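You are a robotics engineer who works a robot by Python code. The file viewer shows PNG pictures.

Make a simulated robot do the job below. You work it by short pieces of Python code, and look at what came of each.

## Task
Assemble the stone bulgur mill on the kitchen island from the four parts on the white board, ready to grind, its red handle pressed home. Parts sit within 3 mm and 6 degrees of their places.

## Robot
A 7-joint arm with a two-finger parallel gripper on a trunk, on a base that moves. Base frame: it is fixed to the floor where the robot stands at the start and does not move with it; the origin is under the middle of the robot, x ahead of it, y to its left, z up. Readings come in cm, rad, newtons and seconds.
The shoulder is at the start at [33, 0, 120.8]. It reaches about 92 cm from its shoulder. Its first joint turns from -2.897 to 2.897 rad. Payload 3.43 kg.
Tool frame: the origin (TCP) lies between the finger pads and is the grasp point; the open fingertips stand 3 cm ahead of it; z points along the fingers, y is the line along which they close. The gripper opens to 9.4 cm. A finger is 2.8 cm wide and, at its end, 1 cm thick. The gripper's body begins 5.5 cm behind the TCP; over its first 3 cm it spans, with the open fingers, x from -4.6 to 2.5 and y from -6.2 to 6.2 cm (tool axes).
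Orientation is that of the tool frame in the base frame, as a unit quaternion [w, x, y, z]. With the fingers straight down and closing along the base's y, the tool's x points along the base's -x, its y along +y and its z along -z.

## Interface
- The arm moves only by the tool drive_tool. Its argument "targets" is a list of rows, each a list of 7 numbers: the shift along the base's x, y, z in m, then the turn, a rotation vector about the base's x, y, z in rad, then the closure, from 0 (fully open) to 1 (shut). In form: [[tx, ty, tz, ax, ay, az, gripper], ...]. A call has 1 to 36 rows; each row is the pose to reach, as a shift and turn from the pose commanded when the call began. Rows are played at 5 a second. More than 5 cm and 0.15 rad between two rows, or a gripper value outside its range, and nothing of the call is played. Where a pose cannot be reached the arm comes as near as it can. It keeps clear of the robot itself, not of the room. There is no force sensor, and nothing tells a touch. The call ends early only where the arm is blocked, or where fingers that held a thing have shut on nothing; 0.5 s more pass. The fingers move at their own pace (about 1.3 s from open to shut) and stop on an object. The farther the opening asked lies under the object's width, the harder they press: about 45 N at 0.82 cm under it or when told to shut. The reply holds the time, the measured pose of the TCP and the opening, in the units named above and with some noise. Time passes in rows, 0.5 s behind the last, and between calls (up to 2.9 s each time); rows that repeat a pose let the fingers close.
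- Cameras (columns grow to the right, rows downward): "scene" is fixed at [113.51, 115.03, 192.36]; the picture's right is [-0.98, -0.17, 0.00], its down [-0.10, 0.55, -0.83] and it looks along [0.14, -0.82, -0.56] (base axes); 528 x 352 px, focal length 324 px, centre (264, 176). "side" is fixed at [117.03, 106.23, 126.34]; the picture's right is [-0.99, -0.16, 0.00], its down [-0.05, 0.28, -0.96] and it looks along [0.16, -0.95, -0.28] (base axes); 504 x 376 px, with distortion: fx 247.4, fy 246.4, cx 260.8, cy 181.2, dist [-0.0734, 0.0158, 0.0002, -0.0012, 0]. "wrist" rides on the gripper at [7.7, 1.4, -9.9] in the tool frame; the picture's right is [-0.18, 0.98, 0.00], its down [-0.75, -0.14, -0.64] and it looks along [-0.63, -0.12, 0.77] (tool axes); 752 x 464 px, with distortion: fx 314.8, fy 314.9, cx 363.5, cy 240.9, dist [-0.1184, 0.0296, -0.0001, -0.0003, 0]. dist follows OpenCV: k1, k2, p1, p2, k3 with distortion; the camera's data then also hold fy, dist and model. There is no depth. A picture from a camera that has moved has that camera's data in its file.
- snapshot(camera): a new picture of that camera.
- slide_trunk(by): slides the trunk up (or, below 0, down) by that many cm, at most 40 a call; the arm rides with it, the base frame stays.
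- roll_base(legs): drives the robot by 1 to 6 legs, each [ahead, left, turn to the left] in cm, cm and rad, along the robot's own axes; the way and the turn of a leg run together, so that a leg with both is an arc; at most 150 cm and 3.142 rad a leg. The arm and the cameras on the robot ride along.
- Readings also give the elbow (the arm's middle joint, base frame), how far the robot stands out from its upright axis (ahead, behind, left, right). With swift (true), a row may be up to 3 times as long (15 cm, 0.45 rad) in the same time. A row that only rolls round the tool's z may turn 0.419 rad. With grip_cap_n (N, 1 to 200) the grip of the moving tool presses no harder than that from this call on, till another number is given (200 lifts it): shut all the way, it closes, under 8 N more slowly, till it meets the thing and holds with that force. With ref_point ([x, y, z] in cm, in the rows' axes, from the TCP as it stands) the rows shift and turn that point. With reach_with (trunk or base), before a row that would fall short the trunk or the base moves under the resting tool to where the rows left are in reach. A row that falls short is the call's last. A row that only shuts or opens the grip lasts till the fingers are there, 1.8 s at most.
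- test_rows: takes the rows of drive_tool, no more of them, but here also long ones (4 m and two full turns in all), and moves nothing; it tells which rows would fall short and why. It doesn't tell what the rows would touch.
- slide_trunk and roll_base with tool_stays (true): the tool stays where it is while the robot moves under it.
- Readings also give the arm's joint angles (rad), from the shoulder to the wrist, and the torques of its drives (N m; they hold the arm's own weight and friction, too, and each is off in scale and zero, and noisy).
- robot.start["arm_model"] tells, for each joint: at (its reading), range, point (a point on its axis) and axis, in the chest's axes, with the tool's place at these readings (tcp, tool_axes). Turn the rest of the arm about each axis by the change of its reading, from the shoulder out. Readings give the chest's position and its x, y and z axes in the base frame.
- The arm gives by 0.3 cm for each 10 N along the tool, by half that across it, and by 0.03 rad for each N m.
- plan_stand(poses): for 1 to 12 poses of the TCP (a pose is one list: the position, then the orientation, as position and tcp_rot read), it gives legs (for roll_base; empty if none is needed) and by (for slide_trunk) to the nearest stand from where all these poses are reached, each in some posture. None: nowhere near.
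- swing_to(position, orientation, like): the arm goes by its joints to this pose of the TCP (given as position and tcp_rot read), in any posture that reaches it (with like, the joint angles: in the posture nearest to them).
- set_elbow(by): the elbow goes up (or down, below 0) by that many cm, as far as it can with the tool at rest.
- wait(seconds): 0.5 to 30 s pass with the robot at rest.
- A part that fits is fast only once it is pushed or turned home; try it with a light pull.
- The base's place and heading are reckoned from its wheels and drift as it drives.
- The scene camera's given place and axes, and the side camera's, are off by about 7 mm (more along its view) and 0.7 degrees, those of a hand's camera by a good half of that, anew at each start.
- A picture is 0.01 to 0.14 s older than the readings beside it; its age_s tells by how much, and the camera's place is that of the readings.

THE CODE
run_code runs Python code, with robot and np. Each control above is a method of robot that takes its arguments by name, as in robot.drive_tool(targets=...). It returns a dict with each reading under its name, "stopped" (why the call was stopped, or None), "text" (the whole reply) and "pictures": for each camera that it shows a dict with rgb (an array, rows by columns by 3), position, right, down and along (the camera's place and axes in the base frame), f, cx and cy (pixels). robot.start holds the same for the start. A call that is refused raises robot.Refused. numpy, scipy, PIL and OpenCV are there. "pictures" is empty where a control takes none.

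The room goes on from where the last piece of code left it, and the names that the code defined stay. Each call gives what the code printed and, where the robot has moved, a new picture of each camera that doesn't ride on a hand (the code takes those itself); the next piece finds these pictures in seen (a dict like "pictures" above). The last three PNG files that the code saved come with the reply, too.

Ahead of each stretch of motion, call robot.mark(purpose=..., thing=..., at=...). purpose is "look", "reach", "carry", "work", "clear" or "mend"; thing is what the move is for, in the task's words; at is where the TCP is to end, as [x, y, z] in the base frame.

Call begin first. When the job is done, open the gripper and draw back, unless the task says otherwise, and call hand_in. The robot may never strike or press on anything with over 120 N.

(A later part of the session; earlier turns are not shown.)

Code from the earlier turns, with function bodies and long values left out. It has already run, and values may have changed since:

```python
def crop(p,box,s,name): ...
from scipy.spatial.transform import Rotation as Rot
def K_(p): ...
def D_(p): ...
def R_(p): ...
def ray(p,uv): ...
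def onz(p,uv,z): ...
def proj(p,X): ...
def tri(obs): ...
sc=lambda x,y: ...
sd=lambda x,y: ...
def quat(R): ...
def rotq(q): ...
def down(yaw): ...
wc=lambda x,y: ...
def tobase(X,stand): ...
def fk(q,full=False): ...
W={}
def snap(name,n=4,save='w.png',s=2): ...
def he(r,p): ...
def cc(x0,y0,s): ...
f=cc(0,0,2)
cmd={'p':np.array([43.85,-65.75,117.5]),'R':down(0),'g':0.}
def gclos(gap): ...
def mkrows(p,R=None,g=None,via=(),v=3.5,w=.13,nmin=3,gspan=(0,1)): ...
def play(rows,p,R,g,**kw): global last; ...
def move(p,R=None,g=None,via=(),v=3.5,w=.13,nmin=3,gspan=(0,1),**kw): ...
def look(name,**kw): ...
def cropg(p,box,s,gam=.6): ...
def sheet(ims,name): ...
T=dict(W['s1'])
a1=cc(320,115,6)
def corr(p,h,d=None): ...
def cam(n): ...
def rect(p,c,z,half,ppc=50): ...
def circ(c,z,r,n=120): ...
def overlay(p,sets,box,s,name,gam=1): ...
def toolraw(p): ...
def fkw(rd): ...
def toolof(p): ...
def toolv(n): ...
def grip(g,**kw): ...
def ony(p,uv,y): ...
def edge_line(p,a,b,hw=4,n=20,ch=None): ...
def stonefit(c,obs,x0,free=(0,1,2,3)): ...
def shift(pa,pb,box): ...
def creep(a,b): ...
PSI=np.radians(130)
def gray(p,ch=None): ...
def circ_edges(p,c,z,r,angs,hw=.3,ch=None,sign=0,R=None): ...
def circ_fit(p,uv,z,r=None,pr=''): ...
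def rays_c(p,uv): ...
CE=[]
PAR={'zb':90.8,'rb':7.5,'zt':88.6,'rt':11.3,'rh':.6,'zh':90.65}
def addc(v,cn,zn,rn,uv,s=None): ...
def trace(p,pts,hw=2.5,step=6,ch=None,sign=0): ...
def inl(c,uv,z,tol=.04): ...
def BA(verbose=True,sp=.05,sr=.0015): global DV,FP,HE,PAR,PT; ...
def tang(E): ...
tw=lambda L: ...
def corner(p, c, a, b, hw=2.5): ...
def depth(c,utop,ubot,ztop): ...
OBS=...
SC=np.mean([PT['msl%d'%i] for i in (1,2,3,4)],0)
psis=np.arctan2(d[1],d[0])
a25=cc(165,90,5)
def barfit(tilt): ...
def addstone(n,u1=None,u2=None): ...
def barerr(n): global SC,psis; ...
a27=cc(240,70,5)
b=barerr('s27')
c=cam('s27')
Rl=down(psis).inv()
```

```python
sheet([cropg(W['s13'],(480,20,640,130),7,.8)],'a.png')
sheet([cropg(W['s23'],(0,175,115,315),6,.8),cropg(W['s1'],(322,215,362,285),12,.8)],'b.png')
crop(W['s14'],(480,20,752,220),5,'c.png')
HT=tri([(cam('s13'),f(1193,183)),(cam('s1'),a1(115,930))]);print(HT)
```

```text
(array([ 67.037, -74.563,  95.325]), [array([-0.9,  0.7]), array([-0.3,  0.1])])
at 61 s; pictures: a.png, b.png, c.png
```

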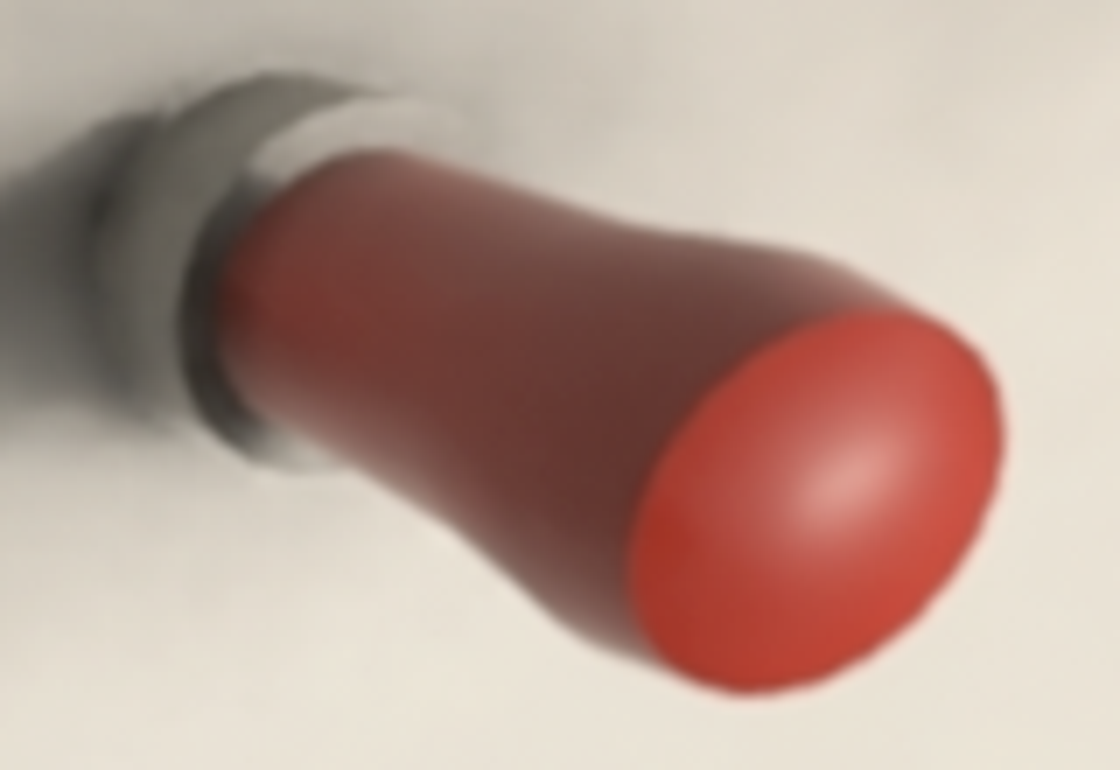

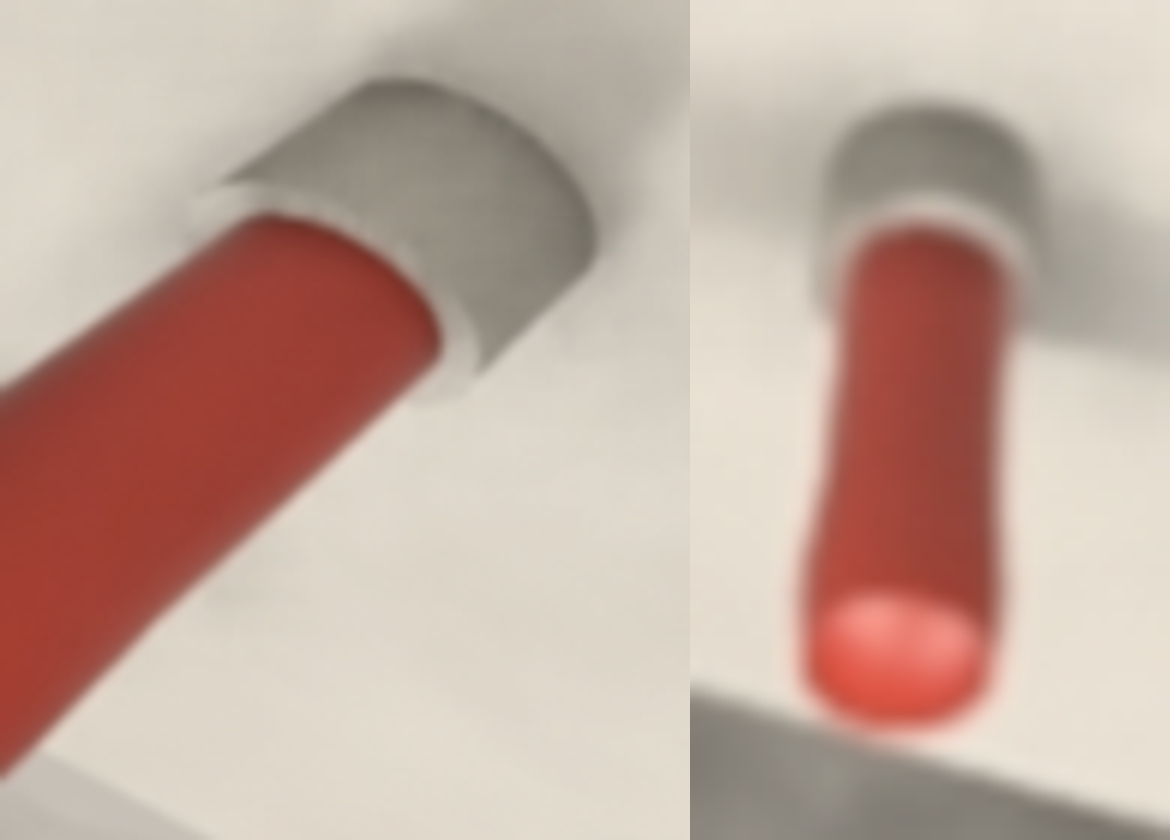

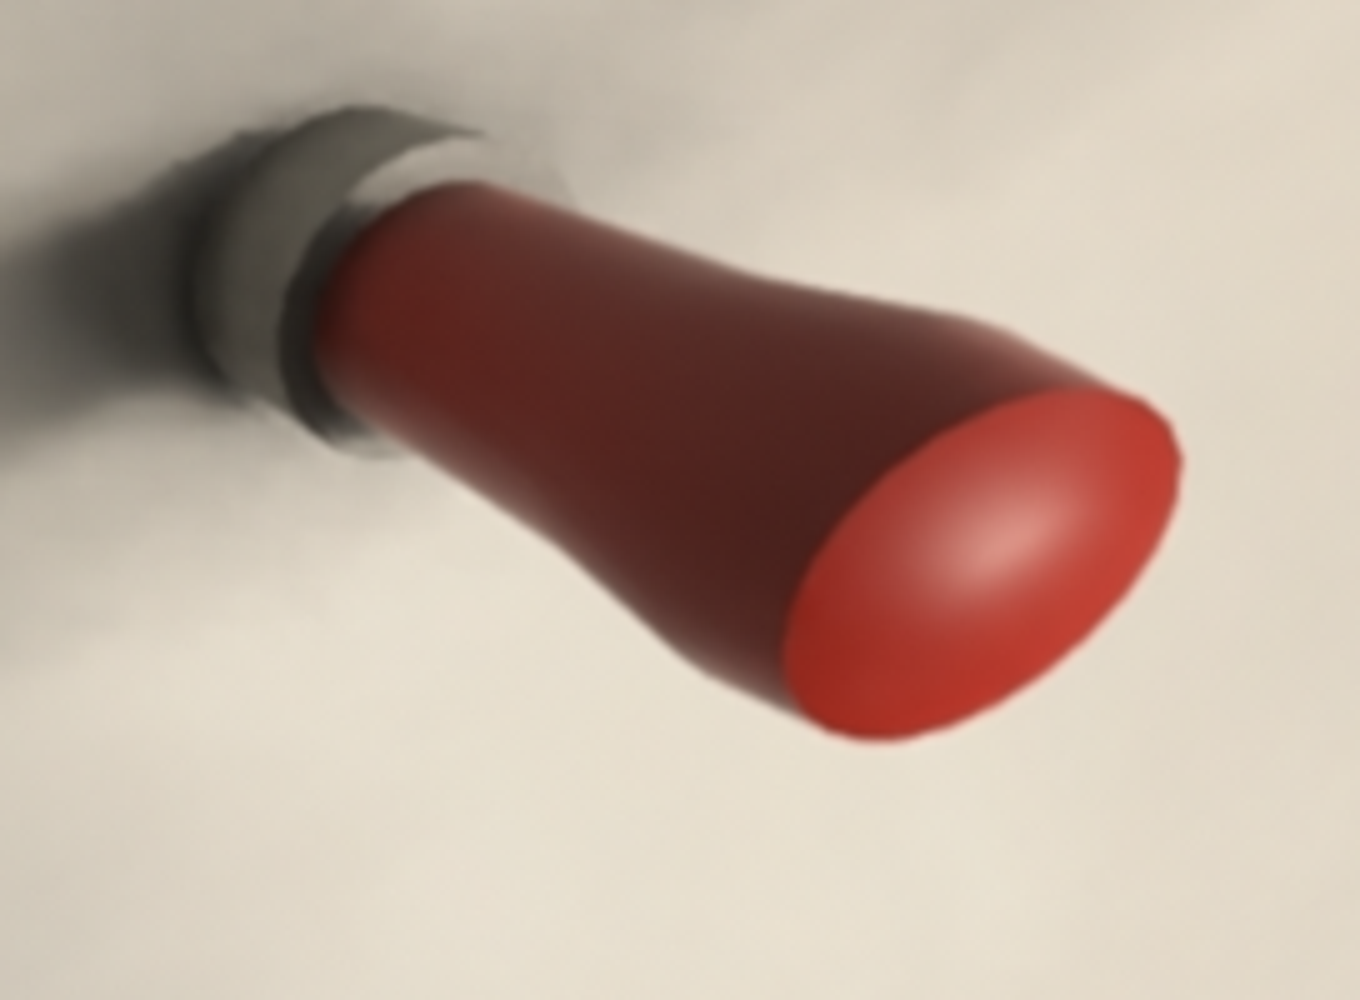

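```python
h13=cc(480,20,7);h14=cc(480,20,5);h23=cc(0,175,6);h1=cc(322-690/12,215,12);RED=[1,-1,0]
PT['htop']=np.array([67.04,-74.56,95.3]);PT['hbot']=np.array([67.04,-74.56,88.2]);PAR.update(rht=1.05,rhb=1.15)
addc('s13','htop','htop','rht',np.r_[trace(W['s13'],[h13(*u) for u in [(650,640),(628,560),(670,440),(770,345),(860,312)]],step=4,ch=[1,0,0]),trace(W['s13'],[h13(*u) for u in [(975,345),(1005,440),(965,560),(870,655),(760,698)]],step=4)])
addc('s14','htop','htop','rht',np.r_[trace(W['s14'],[h14(*u) for u in [(790,700),(785,630),(850,510),(950,425),(1060,390)]],step=5,ch=[1,0,0]),trace(W['s14'],[h14(*u) for u in [(1170,418),(1183,480),(1125,600),(1020,695),(890,742)]],step=5)])
addc('s1','htop','htop','rht',trace(W['s1'],[h1(*u) for u in [(808,680),(845,718),(900,733),(960,715),(988,680)]],step=2,hw=2))
addc('s23','hbot','hbot','rhb',trace(W['s23'],[h23(*u) for u in [(265,210),(320,222),(390,265),(432,312),(443,345)]],step=3))
addc('s1','hbot','hbot','rhb',trace(W['s1'],[h1(*u) for u in [(850,260),(880,228),(925,218),(975,235),(1005,275)]],step=2,hw=2))
addc('s13','hbot','hbot','rhb',trace(W['s13'],[h13(*u) for u in [(290,185),(330,160),(385,148)]],step=2))
addc('s14','hbot','hbot','rhb',trace(W['s14'],[h14(*u) for u in [(390,208),(425,188),(470,181)]],step=2))
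BA(['htop','hbot','s13','s14','s1','s23','mhh','mill'])
def prof(c,E,A):
    out=[]
    for u in E:
        o,d=ray(c,u);s=(A-o)[:2]@d[:2]/(d[:2]@d[:2]);P=o+s*d;out.append((round(float(P[2]),2),round(float(np.linalg.norm((P-A)[:2])),2)))
    return out
A=(PT['htop']+PT['hbot'])/2
print(prof(cam('s14'),trace(W['s14'],[h14(*u) for u in [(510,192),(620,230),(740,270),(860,298),(970,320),(1030,348),(1090,380)]],step=7),A))
print(prof(cam('s14'),trace(W['s14'],[h14(*u) for u in [(430,468),(490,505),(550,545),(620,605),(700,672),(780,712)]],step=6),A))
```

```text
HE [ 0.571 -0.336 -0.237] [ 0.35  -7.021  2.114] sd [0.037 0.016 0.071] [0.716 0.953 0.829] FP [ 1.365  0.095  3.004 -0.004] cost 136.4
{'zb': (90.8, 5.0), 'rb': (7.512, 0.014), 'zt': (88.332, 0.075), 'rt': (11.492, 0.018), 'rh': (0.607, 0.01), 'zh': (90.635, 0.075), 'rht': (1.198, 0.006), 'rhb': (1.148, 0.028)}
hbot [ 67.081 -74.546  88.214] [0.032 0.042 0.084] []
htop [ 66.994 -74.537  95.346] [0.037 0.038 0.074] []
mhh [ 99.559 -40.634  94.346] [0.027 0.045 0.08 ] [('s12', [-0.1, -0.1]), ('s11', [-0.0, 0.3]), ('s16', [-0.0, -0.0]), ('s22', [-0.3, -0.0]), ('s21', [0.0, -0.0]), ('s26', [0.1, -0.1]), ('s27', [0.1, -0.0])]
mill [ 95.171 -44.348  90.749] [0.026 0.033 0.074] [('s2', [-0.2, 0.4]), ('s3', [-0.2, -0.0]), ('s5b', [-0.0, 0.1]), ('s9', [0.0, 0.1])]
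s1 [-0.003 -0.026  0.038  0.     0.001 -0.001] [('htop', 'rht', 10, 0.04, 0.17), ('hbot', 'rhb', 9, 0.1, 0.1)]
s13 [ 0.009  0.033  0.018 -0.    -0.001  0.001] [('htop', 'rht', 33, 0.06, 0.12), ('hbot', 'rhb', 8, 0.03, 0.06)]
s14 [ 0.033 -0.024 -0.057  0.    -0.    -0.   ] [('htop', 'rht', 38, -0.04, 0.12), ('hbot', 'rhb', 9, -0.02, 0.12)]
s23 [ 0.042 -0.003  0.008  0.    -0.    -0.001] [('hbot', 'rhb', 14, -0.02, 0.15)]
[(88.48, 1.15), (89.05, 1.16), (89.59, 1.16), (90.1, 1.16), (90.58, 1.16), (91.03, 1.16), (91.46, 1.16), (91.87, 1.16), (92.26, 1.18), (92.62, 1.21), (92.95, 1.24), (93.28, 1.26), (93.59, 1.28), (93.88, 1.31), (94.17, 1.32), (94.45, 1.3), (94.73, 1.26), (94.99, 1.23)]
[(89.9, 1.2), (90.37, 1.2), (90.82, 1.2), (91.26, 1.2), (91.67, 1.2), (92.07, 1.2), (92.46, 1.23), (92.83, 1.26), (93.19, 1.28), (93.53, 1.31), (93.86, 1.34), (94.17, 1.35), (94.46, 1.33), (94.73, 1.3), (94.99, 1.26)]
at 61 s; pictures: none, as the robot has not moved
```

```python
robot.mark(purpose='clear',thing='wooden cross bar',at=[92,-47.7,102.5])
grip(gclos(3.2))
move([92,-47.7,102.5],down(PSI),via=[cmd['p']+[0,0,3]],g=gclos(4.6),v=2.4)
p=look('s29',n=6,save=None);crop(p,(140,0,440,260),4,'b.png')
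robot.mark(purpose='reach',thing='red handle',at=[A[0],A[1],93.3])
move([A[0]-.03,A[1]-.08,100],via=[[71.5,-69.8,102.4]],v=4.2)
p=look('s30',n=6,save=None)
overlay(cam('s30'),[circ(PT['htop'],PT['htop'][2],1.198,40),circ(PT['hbot'],PT['hbot'][2],1.17,40)],(300,80,450,230),7,'a.png')
```

```text
cmd [ 95.059 -44.469  97.48 ] read [95.02, -44.49, 97.39] rot err [-0.003 -0.001 -0.   ] gap 3.19 stopped None
 q [1.035, 1.56, -1.656, 1.258, -1.555, 1.485, 1.1] tau [-0.09, 23.79, 8.63, -0.29, 1.02, -0.1, -0.09] chest [41.63, -24.01, 121.52] t 61.6
cmd [ 92.  -47.7 102.5] read [92.03, -47.76, 102.4] rot err [-0.001 -0.002  0.004] gap 4.61 stopped None
 q [1.148, 1.632, -1.613, 1.34, -1.504, 1.541, 1.054] tau [-0.93, 23.95, 7.71, -1.38, 1.03, 0.0, -0.05] chest [41.63, -24.01, 121.52] t 63.0
 cam-tool [ 92.007 -47.678 102.51 ] minus cmd [0.007 0.022 0.01 ] [-0.001 -0.003  0.005]
cmd [ 67.008 -74.621 100.   ] read [66.86, -74.53, 99.9] rot err [-0.    -0.     0.004] gap 4.61 stopped None
 q [1.798, 1.581, -1.621, 1.3, -1.546, 1.522, 0.367] tau [-0.57, 23.64, 8.21, 0.14, 0.94, -0.19, -0.04] chest [41.56, -24.18, 121.69] t 65.9
 cam-tool [ 66.913 -74.554  99.999] minus cmd [-0.095  0.068 -0.001] [-0.    -0.002  0.003]
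at 66 s; pictures: scene, side, b.png, a.png
```

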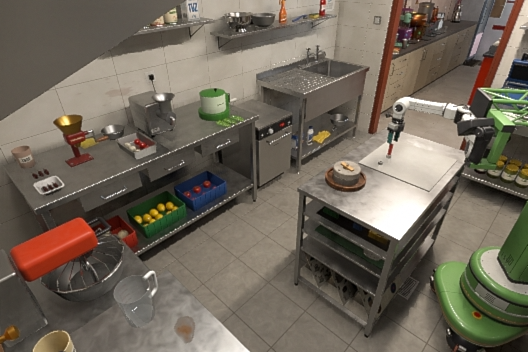

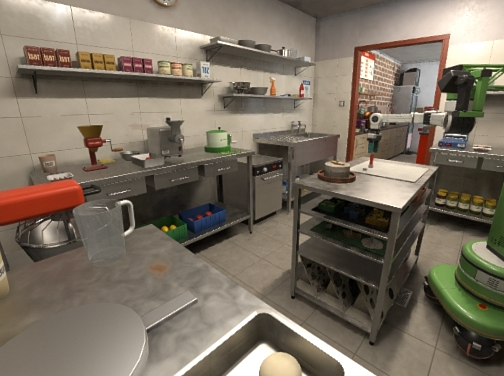

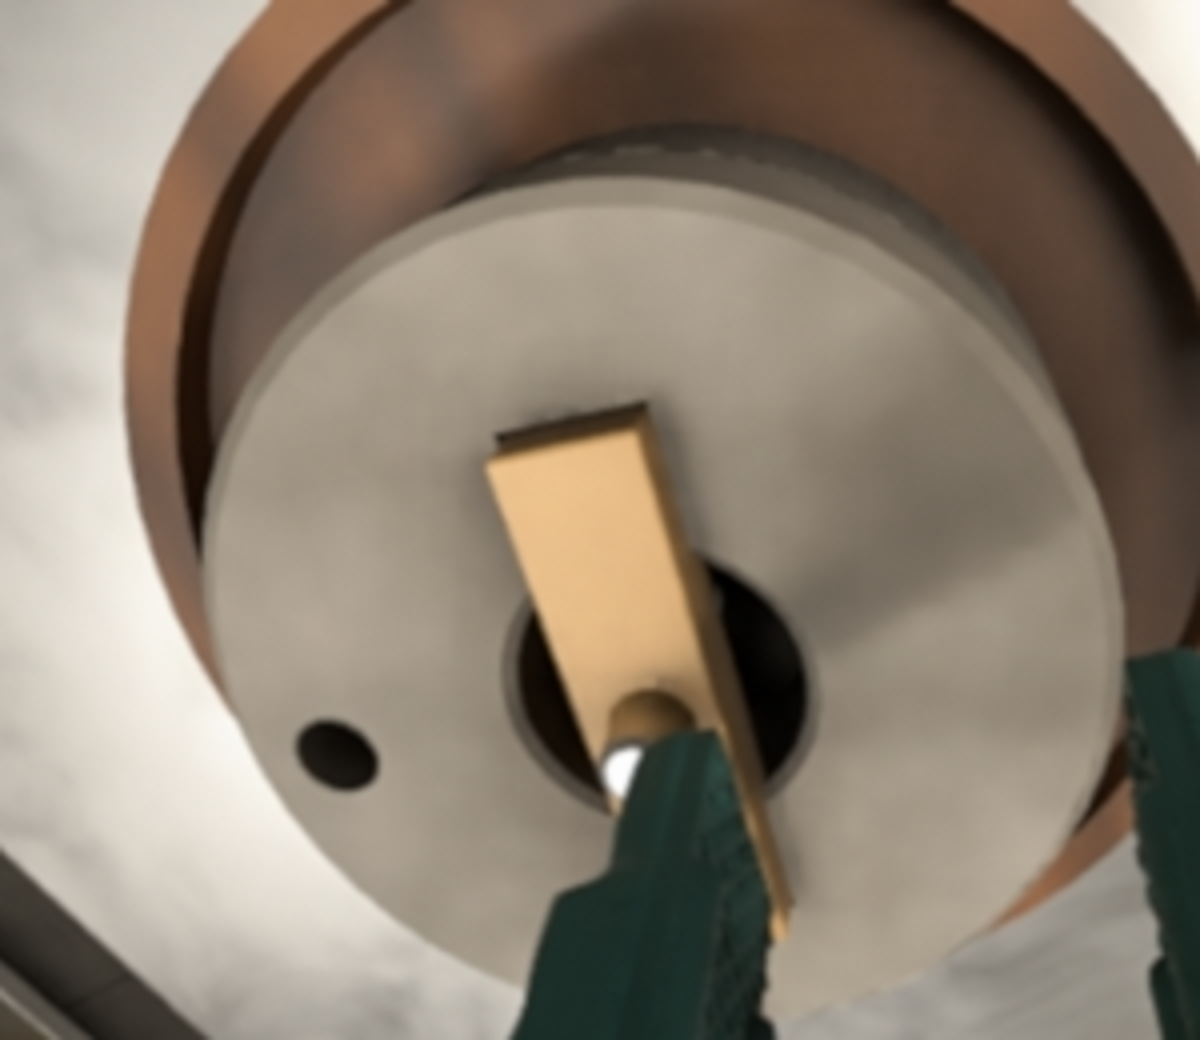

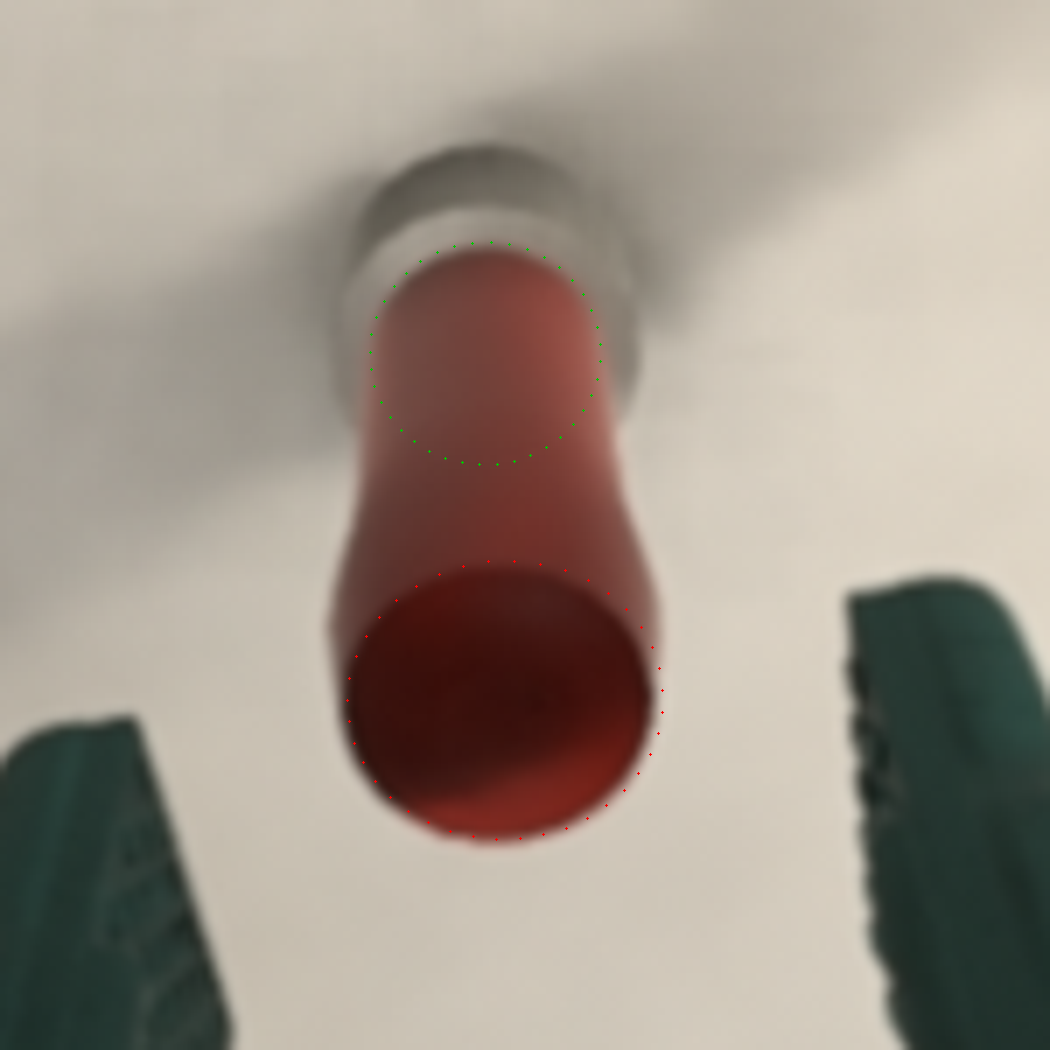

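```python
c=cam('s30')
addc('s30','htop','htop','rht',circ_edges(c,PT['htop'],PT['htop'][2],1.2,np.r_[0:360:12],hw=.2,sign=1))
addc('s30','hbot','hbot','rhb',circ_edges(c,PT['hbot'],PT['hbot'][2],1.17,np.r_[250:371:10],hw=.2,sign=1))
addstone('s29',cc(140,0,4)(648,400),cc(140,0,4)(494,435))
CE.pop()
BA(['htop','hbot','s30','s29','mhh','mill'])
X,R=toolv('s30');off=X-cmd['p'];A=(PT['htop']+PT['hbot'])/2;print(off,A)
move(np.array([A[0],A[1],93.3])-off,g=gclos(4.2),via=[np.array([A[0],A[1],98])-off],v=2.2)
grip(1.)
p=look('s31',save=None)
robot.mark(purpose='carry',thing='red handle',at=[99.56,-40.63,99.45])
move(cmd['p']+[0,0,4.5],v=1.7)
p=look('s32',n=8,save=None)
sheet([cropg(W[n],(310,100,440,320),5,.8) for n in ('s31','s32')],'a.png')
```

```text
circle [ 99.557 -40.574] z 94.35 r 0.692 n 24 med 0.005
HE [ 0.563 -0.335 -0.23 ] [ 0.472 -6.877  2.073] sd [0.037 0.015 0.07 ] [0.705 0.944 0.819] FP [ 1.364  0.093  3.004 -0.005] cost 144.9
{'zb': (90.8, 5.0), 'rb': (7.512, 0.014), 'zt': (88.329, 0.074), 'rt': (11.492, 0.018), 'rh': (0.607, 0.01), 'zh': (90.631, 0.075), 'rht': (1.192, 0.005), 'rhb': (1.139, 0.022)}
hbot [ 67.077 -74.547  88.203] [0.029 0.038 0.081] []
htop [ 67.024 -74.515  95.369] [0.031 0.035 0.073] []
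mhh [ 99.555 -40.627  94.343] [0.027 0.044 0.08 ] [('s12', [-0.1, -0.2]), ('s11', [-0.1, 0.2]), ('s16', [-0.1, -0.0]), ('s22', [-0.3, -0.0]), ('s21', [0.0, -0.0]), ('s26', [0.0, -0.1]), ('s27', [0.0, -0.0]), ('s29', [0.2, 0.1])]
mill [ 95.167 -44.34   90.745] [0.025 0.032 0.074] [('s2', [-0.2, 0.4]), ('s3', [-0.2, -0.0]), ('s5b', [-0.0, 0.1]), ('s9', [0.0, 0.1])]
s29 [ 0.023 -0.041 -0.025 -0.     0.     0.001] []
s30 [-0.008 -0.026  0.005  0.    -0.     0.   ] [('htop', 'rht', 29, 0.12, 0.15), ('hbot', 'rhb', 13, -0.01, 0.11)]
[-0.103  0.041  0.004] [ 67.051 -74.531  91.786]
cmd [ 67.154 -74.572  93.296] read [67.16, -74.31, 93.13] rot err [-0.    -0.     0.004] gap 4.31 stopped None
 q [1.782, 1.491, -1.688, 1.271, -1.613, 1.433, 0.361] tau [-0.27, 23.57, 8.31, 0.68, 0.93, -0.18, 0.06] chest [41.56, -24.18, 121.69] t 67.3
cmd [ 67.154 -74.572  93.296] read [67.19, -74.34, 93.14] rot err [-0.    -0.     0.004] gap 2.5 stopped None
 q [1.782, 1.491, -1.688, 1.269, -1.613, 1.433, 0.361] tau [-0.56, 23.45, 8.07, 0.03, 0.97, -0.12, -0.06] chest [41.56, -24.18, 121.69] t 68.5
 cam-tool [ 67.171 -74.51   93.236] minus cmd [ 0.017  0.062 -0.06 ] [-0.001 -0.001  0.003]
cmd [ 67.154 -74.572  97.796] read [67.19, -74.47, 97.83] rot err [-0.    -0.     0.004] gap 2.5 stopped None
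 q [1.791, 1.557, -1.649, 1.293, -1.564, 1.489, 0.368] tau [-1.82, 24.22, 8.58, -0.44, 0.99, -0.05, -0.01] chest [41.56, -24.18, 121.69] t 69.7
 cam-tool [ 67.117 -74.535  97.827] minus cmd [-0.036  0.038  0.031] [-0.002 -0.001  0.003]
at 70 s; pictures: scene, side, a.png
```

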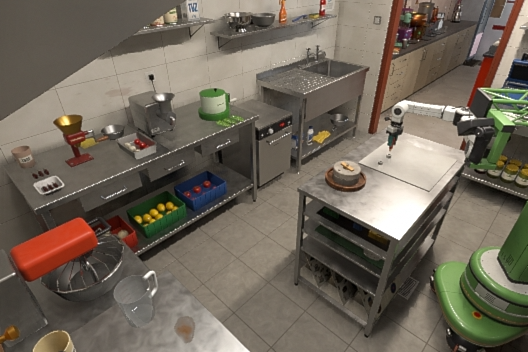

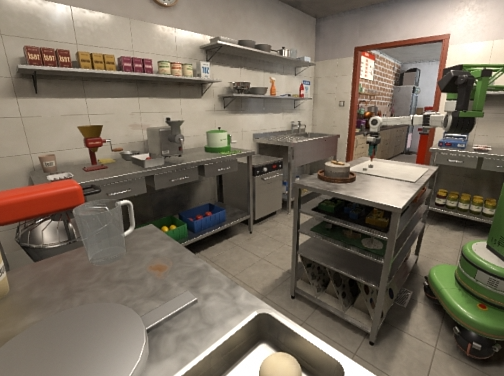

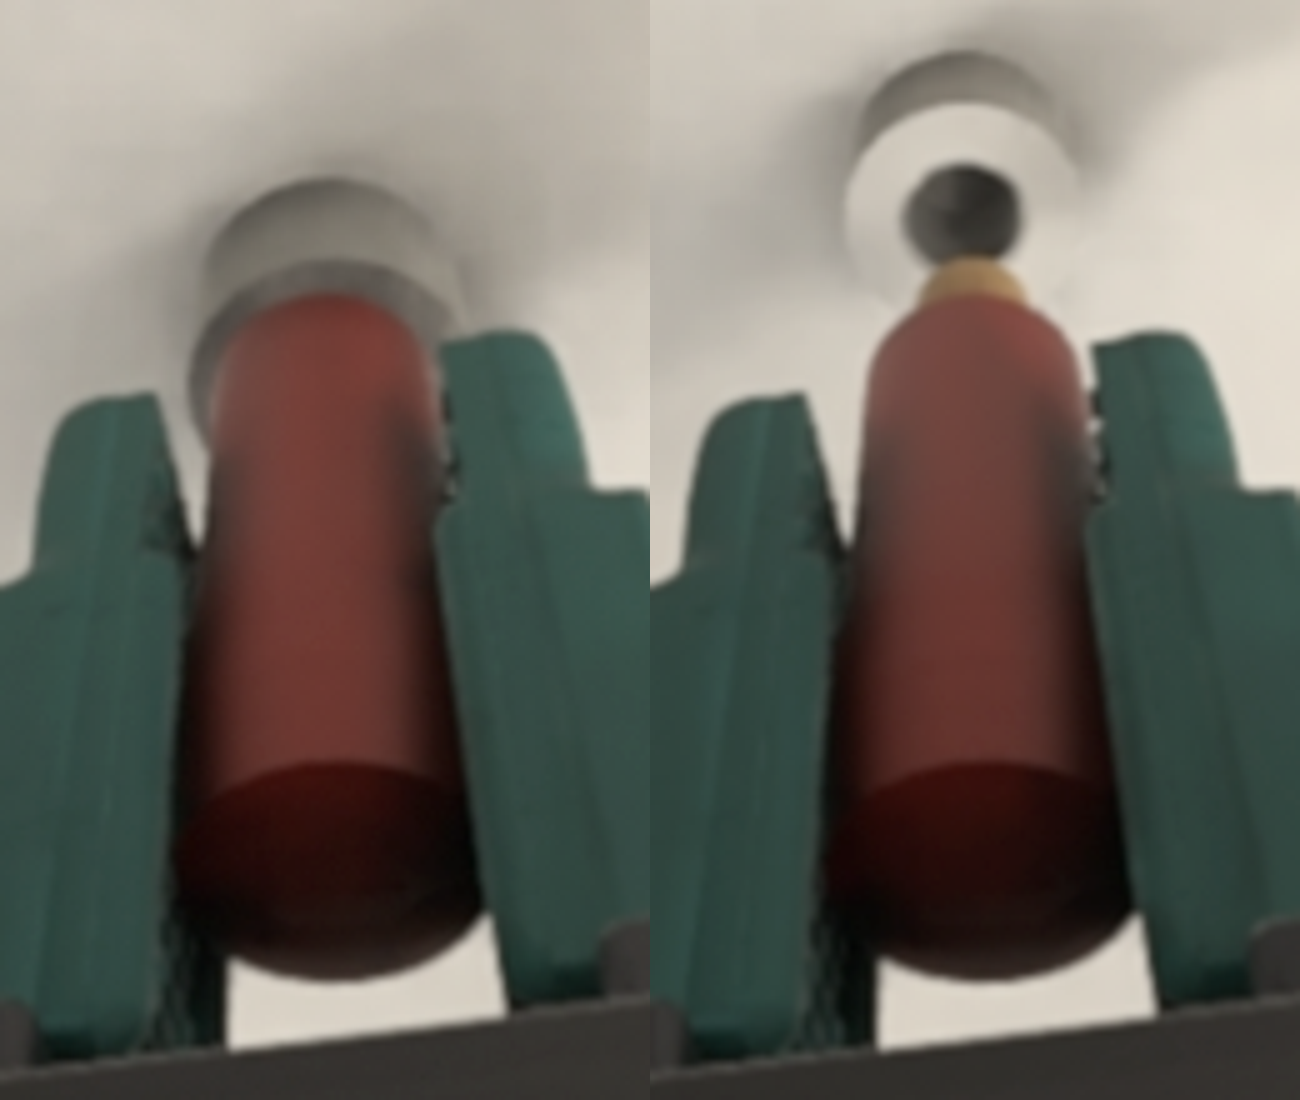

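```python
def hand_axis(n,show=True):
    t=corr(T,HE);t['rgb']=W[n]['rgb']
    Et=np.r_[circ_edges(t,[0,0],-2.1,1.19,np.r_[-45:46:9],hw=.3,sign=1),circ_edges(t,[0,0],-2.1,1.19,np.r_[135:226:9],hw=.3,sign=1)]
    a=circ_fit(t,Et,-2.1);zt=t['position'][2]+(-2.1-t['position'][2])*1.19/a[3];circ_fit(t,Et,zt)
    Eb=circ_edges(t,[0,0],5.07,1.17,np.r_[-75:-29:7,45:90:7],hw=.3,sign=1);b=circ_fit(t,Eb,5.07,pr='shoulder');b=circ_fit(t,Eb,5.07,1.15)
    En=circ_edges(t,[0,0],7.25,.62,np.r_[-40:60:10],hw=.3,sign=-1,ch=[1,0,-1]);circ_fit(t,En,7.25,pr='tenon');e=circ_fit(t,En,7.25,.62)
    if show: overlay(t,[circ(a,a[2],a[3],40),circ(b,b[2],b[3],40),circ(e,e[2],e[3],30)],(330,135,420,305),7,'a.png',gam=.7)
    return a,b,e
ha,hb_,he_=hand_axis('s32')
X,R=toolv('s31');print(R.inv().apply(PT['htop']-X),R.inv().apply(PT['hbot']-X))
```

```text
circle [-0.142 -0.031] z -2.1 r 1.184 n 20 med 0.0071
 circle [-0.184 -0.037] z -2.06 r 1.19 n 20 med 0.0072
shoulder circle [-0.093  0.068] z 5.07 r 1.172 n 14 med 0.0021
 circle [-0.058  0.07 ] z 5.07 r 1.15 n 14 med 0.0076
tenon circle [-0.056  0.103] z 7.25 r 0.565 n 10 med 0.0024
 circle [-0.116  0.106] z 7.25 r 0.62 n 10 med 0.0047
[-0.088  0.114 -2.133] [-0.039  0.098  5.033]
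at 70 s; pictures: a.png
```

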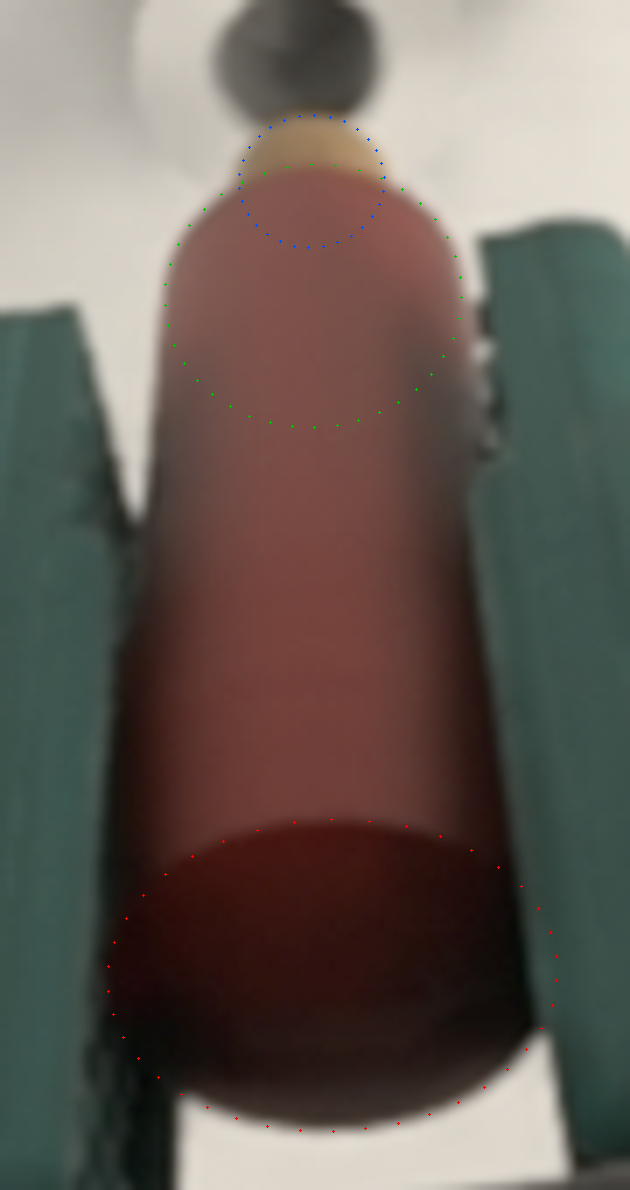

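```python
TIP=np.array([-.07,.10,7.25]);ax=TIP-np.array([-.13,-.03,-2.1]);ax/=np.linalg.norm(ax)
Rh=down(PSI)*Rot.from_rotvec(np.cross(ax,[0,0,1]))
print(Rh.apply(ax))
HH=PT['mhh'].copy();tg=HH+[0,0,.8]-Rh.apply(TIP)-[.04,.04,0]
move(tg,Rh,via=[[72,-69.4,103],[90,-50.6,105.8],[tg[0]-1.6,tg[1]-1.7,105.1]],v=3.8)
p=look('s33',n=8)
c=cam('s33');X,R=toolv('s33');tw=lambda L:R.apply(L)+X
overlay(c,[circ(HH,HH[2],.695,40),tw(circ(TIP,7.25,.58,30))],(335,120,410,200),10,'a.png',gam=.6)
print(tw(TIP)-HH,R.apply(ax))
```

```text
[-0. -0. -1.]
cmd [ 99.59  -40.757 102.393] read [99.67, -40.84, 102.32] rot err [-0.004 -0.     0.004] gap 2.5 stopped None
 q [0.887, 1.627, -1.628, 1.103, -1.489, 1.534, 1.08] tau [-0.1, 25.12, 7.48, -1.03, 0.86, -0.12, 0.03] chest [41.69, -24.0, 121.56] t 73.6
 cam-tool [ 99.721 -40.809 102.426] minus cmd [ 0.131 -0.053  0.032] [-0.005 -0.002  0.003]
[ 0.105 -0.132  0.832] [ 0.002 -0.005 -1.   ]
at 74 s; pictures: scene, side, w.png, a.png
```

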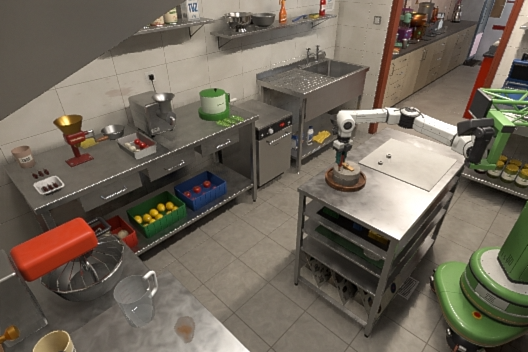

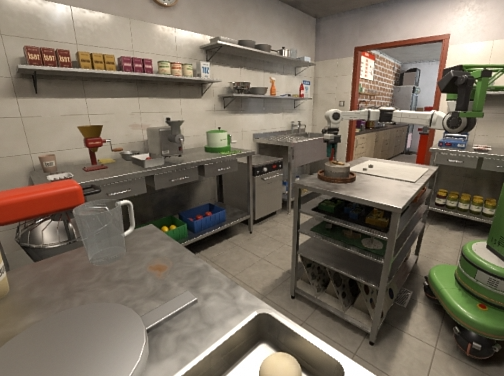

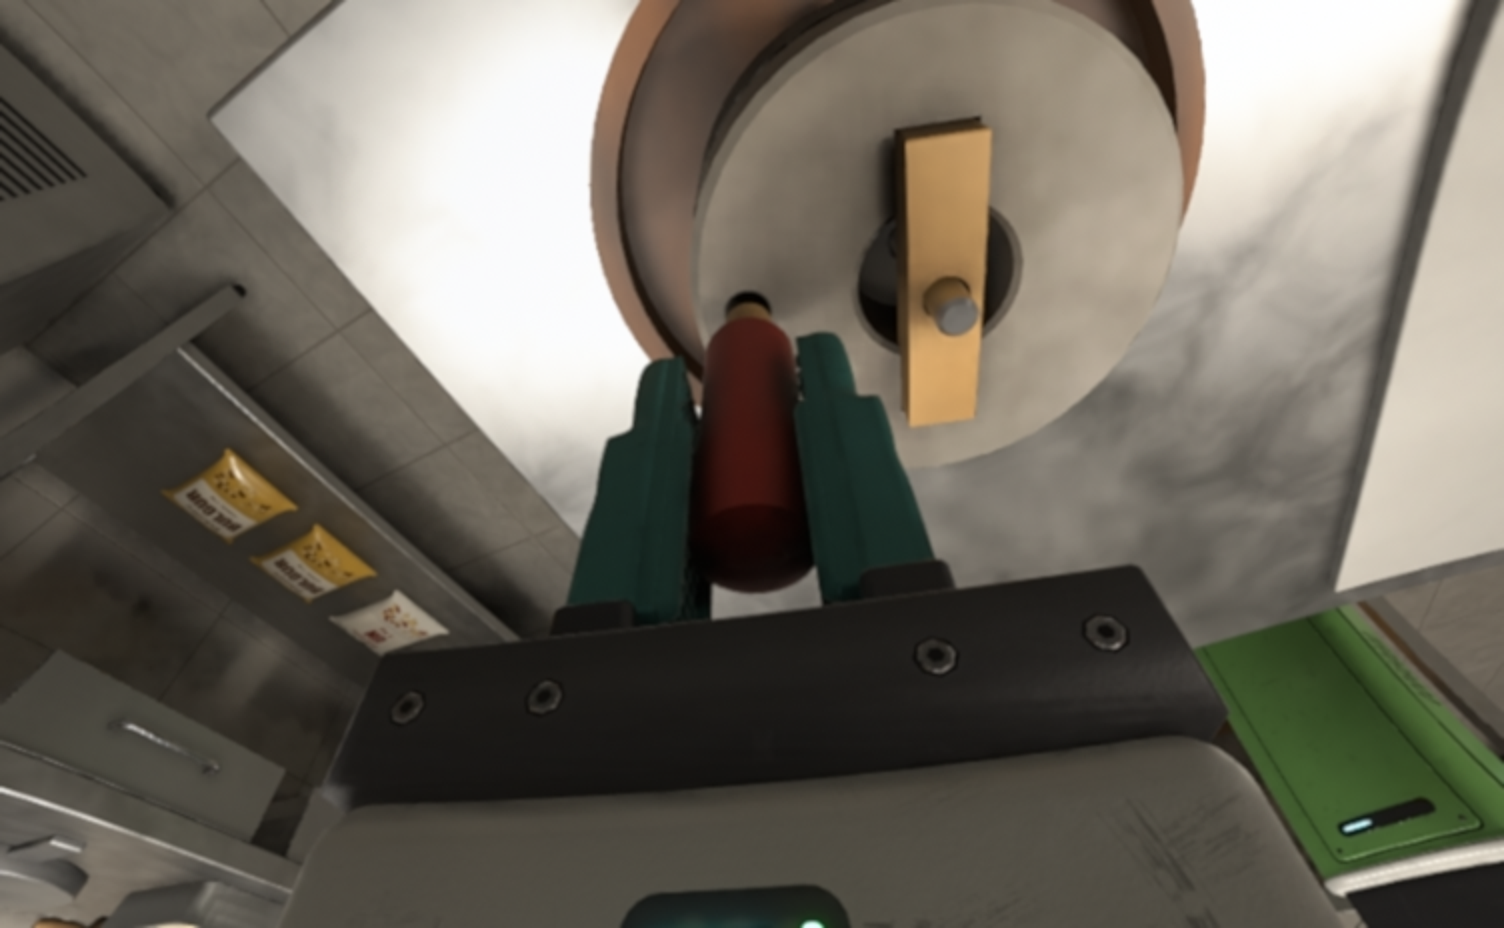

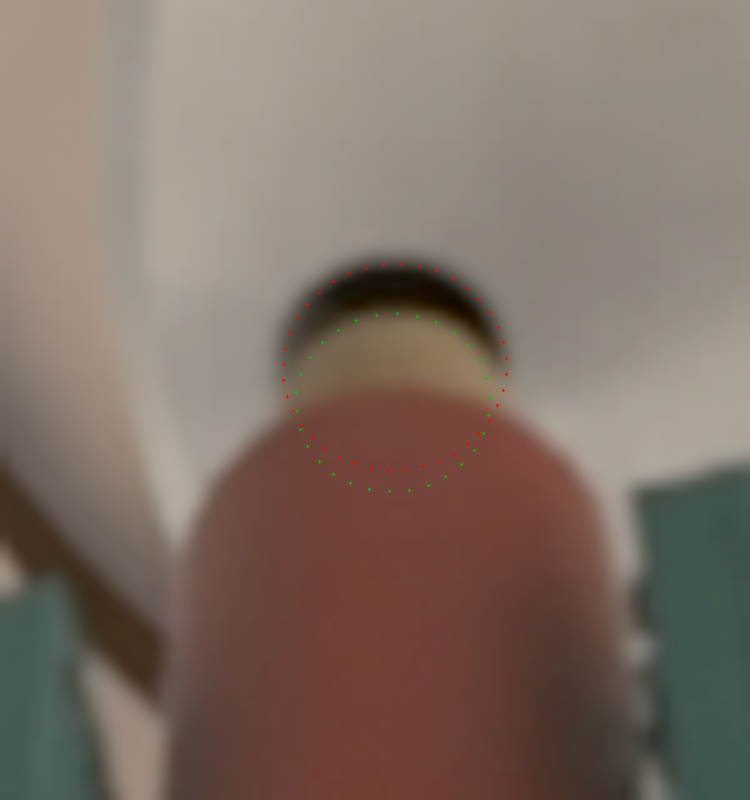

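```python
E=circ_edges(c,HH,HH[2],.695,np.r_[250:371:8],hw=.2,sign=1);hc=circ_fit(c,E,HH[2]);hc=circ_fit(c,E,HH[2],.695)
OBS+=[('s33','mhh',tuple(proj(c,hc[:3])[0]),.3),('s33','tc',f(208,118),.6),('s33','c1',f(1336,590),.8),('s33','msl1',f(981,116),.7)]
addc('s33','mill','zt','rt',circ_edges(c,PT['mill'],PAR['zt'],PAR['rt'],np.r_[-5:75:4,225:262:4],hw=.3,sign=1,ch=[0,0,1]))
BA(['s33','mhh']);X,R=toolv('s33');HH=PT['mhh'].copy();err=R.apply(TIP)+X-HH;print(err,R.apply(ax))
_=hand_axis('s33',False)
```

```text
circle [ 99.586 -40.619] z 94.343 r 0.724 n 16 med 0.0015
 circle [ 99.606 -40.647] z 94.343 r 0.695 n 16 med 0.0061
HE [ 0.568 -0.332 -0.232] [ 0.538 -7.099  2.238] sd [0.036 0.015 0.07 ] [0.69  0.924 0.806] FP [ 1.365  0.094  3.004 -0.005] cost 151.7
{'zb': (90.8, 5.0), 'rb': (7.515, 0.013), 'zt': (88.334, 0.074), 'rt': (11.496, 0.017), 'rh': (0.606, 0.009), 'zh': (90.636, 0.075), 'rht': (1.192, 0.005), 'rhb': (1.139, 0.022)}
mhh [ 99.562 -40.626  94.343] [0.026 0.041 0.079] [('s12', [-0.1, -0.2]), ('s11', [-0.1, 0.2]), ('s16', [-0.1, -0.0]), ('s22', [-0.3, -0.0]), ('s21', [0.0, -0.0]), ('s26', [0.0, -0.1]), ('s27', [0.0, -0.0]), ('s29', [0.2, 0.1]), ('s33', [0.1, 0.1])]
s33 [-0.039  0.025 -0.039  0.001  0.001 -0.001] [('mill', 'rt', 26, -0.08, 0.2)]
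[ 0.053 -0.101  0.793] [ 0.001 -0.005 -1.   ]
 circle [-0.142 -0.021] z -2.1 r 1.185 n 21 med 0.0053
 circle [-0.175 -0.025] z -2.069 r 1.19 n 21 med 0.0054
shoulder circle [-0.091  0.063] z 5.07 r 1.17 n 14 med 0.0054
 circle [-0.06   0.067] z 5.07 r 1.15 n 14 med 0.0072
tenon circle [-0.208  0.123] z 7.25 r 0.729 n 10 med 0.0057
 circle [-0.091  0.119] z 7.25 r 0.62 n 10 med 0.0082
at 74 s; pictures: none, as the robot has not moved
```

```python
move(cmd['p']+[-.035,.09,-1.5],via=[cmd['p']+[-.035,.09,-.35]],v=.4)
p=look('s34',n=6,save=None)
sheet([cropg(W[n],(320,120,430,310),6,.7) for n in ('s33','s34')],'a.png')
```

```text
cmd [ 99.555 -40.667 100.893] read [99.56, -40.7, 100.88] rot err [-0.003  0.001  0.004] gap 2.5 stopped None
 q [0.885, 1.606, -1.641, 1.103, -1.499, 1.517, 1.084] tau [-1.29, 25.02, 8.43, 0.65, 1.33, -0.33, 0.02] chest [41.68, -24.02, 121.55] t 75.1
 cam-tool [ 99.627 -40.697 100.896] minus cmd [ 0.072 -0.031  0.003] [-0.004  0.002  0.001]
at 75 s; pictures: scene, side, a.png
```

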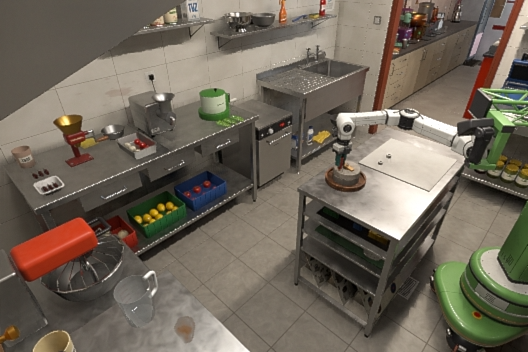

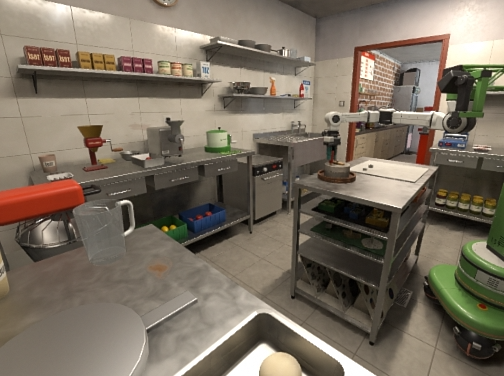

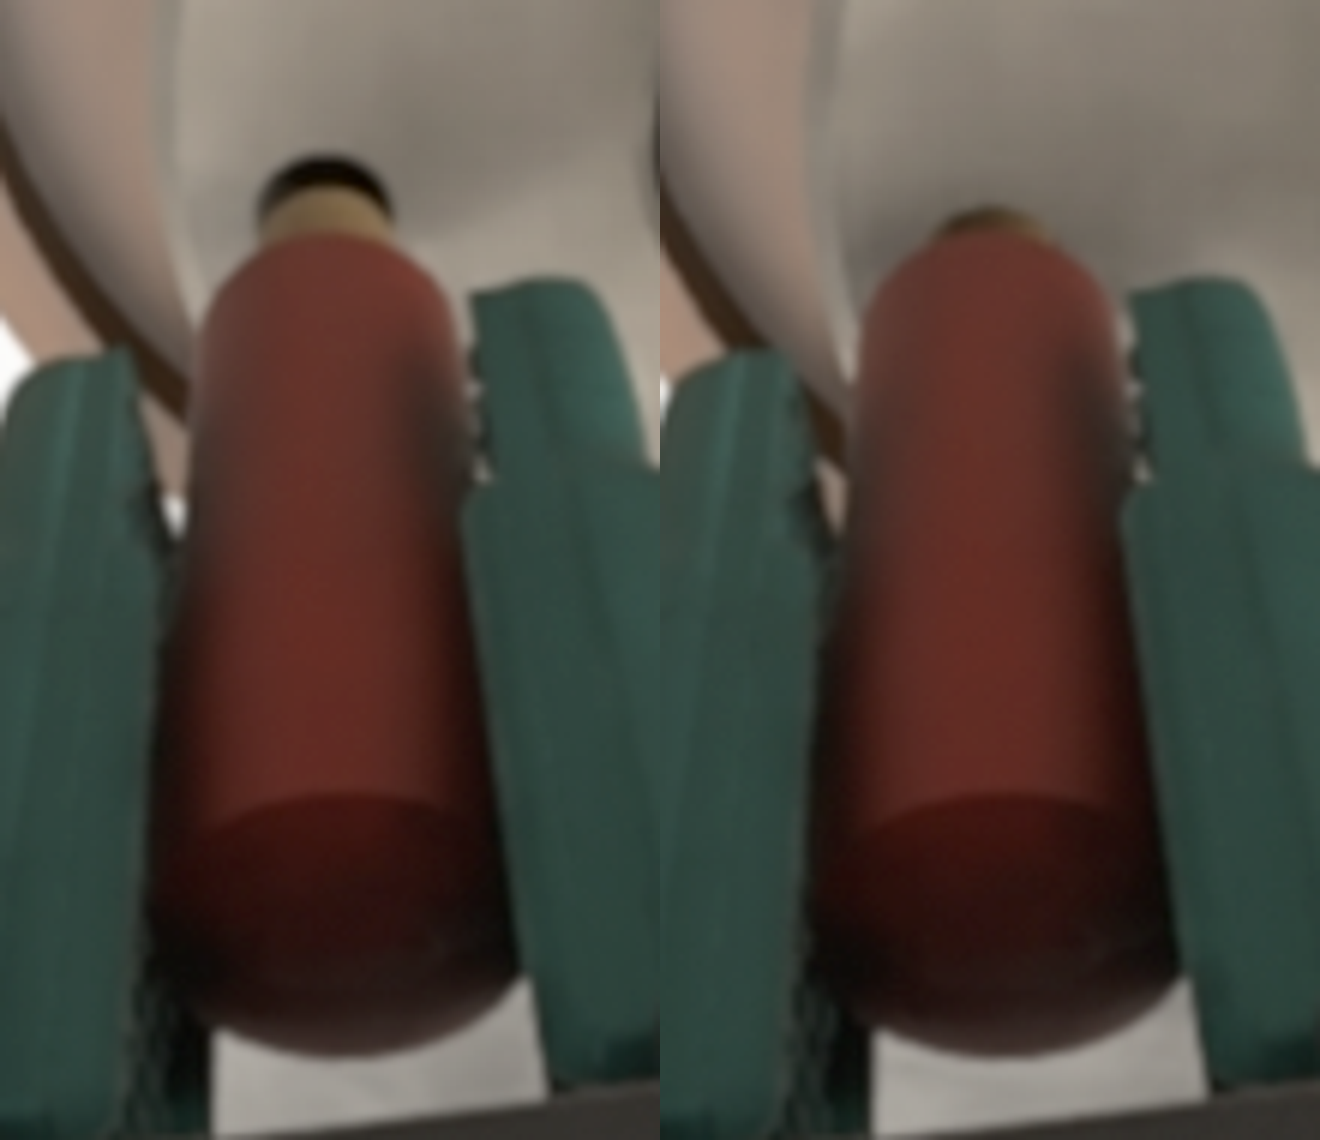

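```python
robot.mark(purpose='work',thing='red handle',at=[99.6,-40.68,99.41])
def force(rd,r0):
    q=np.array(rd['joint angles']);X0,_=fk(q);J=np.array([(fk(q+1e-4*e)[0]-X0)/1e-2 for e in np.eye(7)])
    d=np.array(rd['joint torques'])-r0['joint torques'];return -np.linalg.lstsq(J,d,rcond=None)[0]
free=W['s34']['read']
move([cmd['p'][0],cmd['p'][1],98.5],v=.4)
p=look('s35',n=6,save=None);print('force on hand',force(last,free),[shift(W['s34'],W['s35'],bx) for bx in [(360,243,395,265)]])
sheet([cropg(W[n],(320,120,430,310),6,.7) for n in ('s34','s35')],'a.png')
```

```text
cmd [ 99.555 -40.667  98.5  ] read [99.64, -40.69, 99.38] rot err [-0.005 -0.002  0.003] gap 2.5 stopped None
 q [0.883, 1.585, -1.653, 1.101, -1.513, 1.494, 1.082] tau [-3.3, 15.35, 2.19, 0.33, 0.63, -0.64, 0.06] chest [41.58, -23.99, 121.59] t 77.0
 cam-tool [ 99.65  -40.67   99.425] minus cmd [ 0.095 -0.003  0.925] [-0.004 -0.002  0.003]
force on hand [-3.876 -1.71  20.166] [(array([-0.143,  0.317], dtype=float32), 0.992)]
at 77 s; pictures: scene, side, a.png
```

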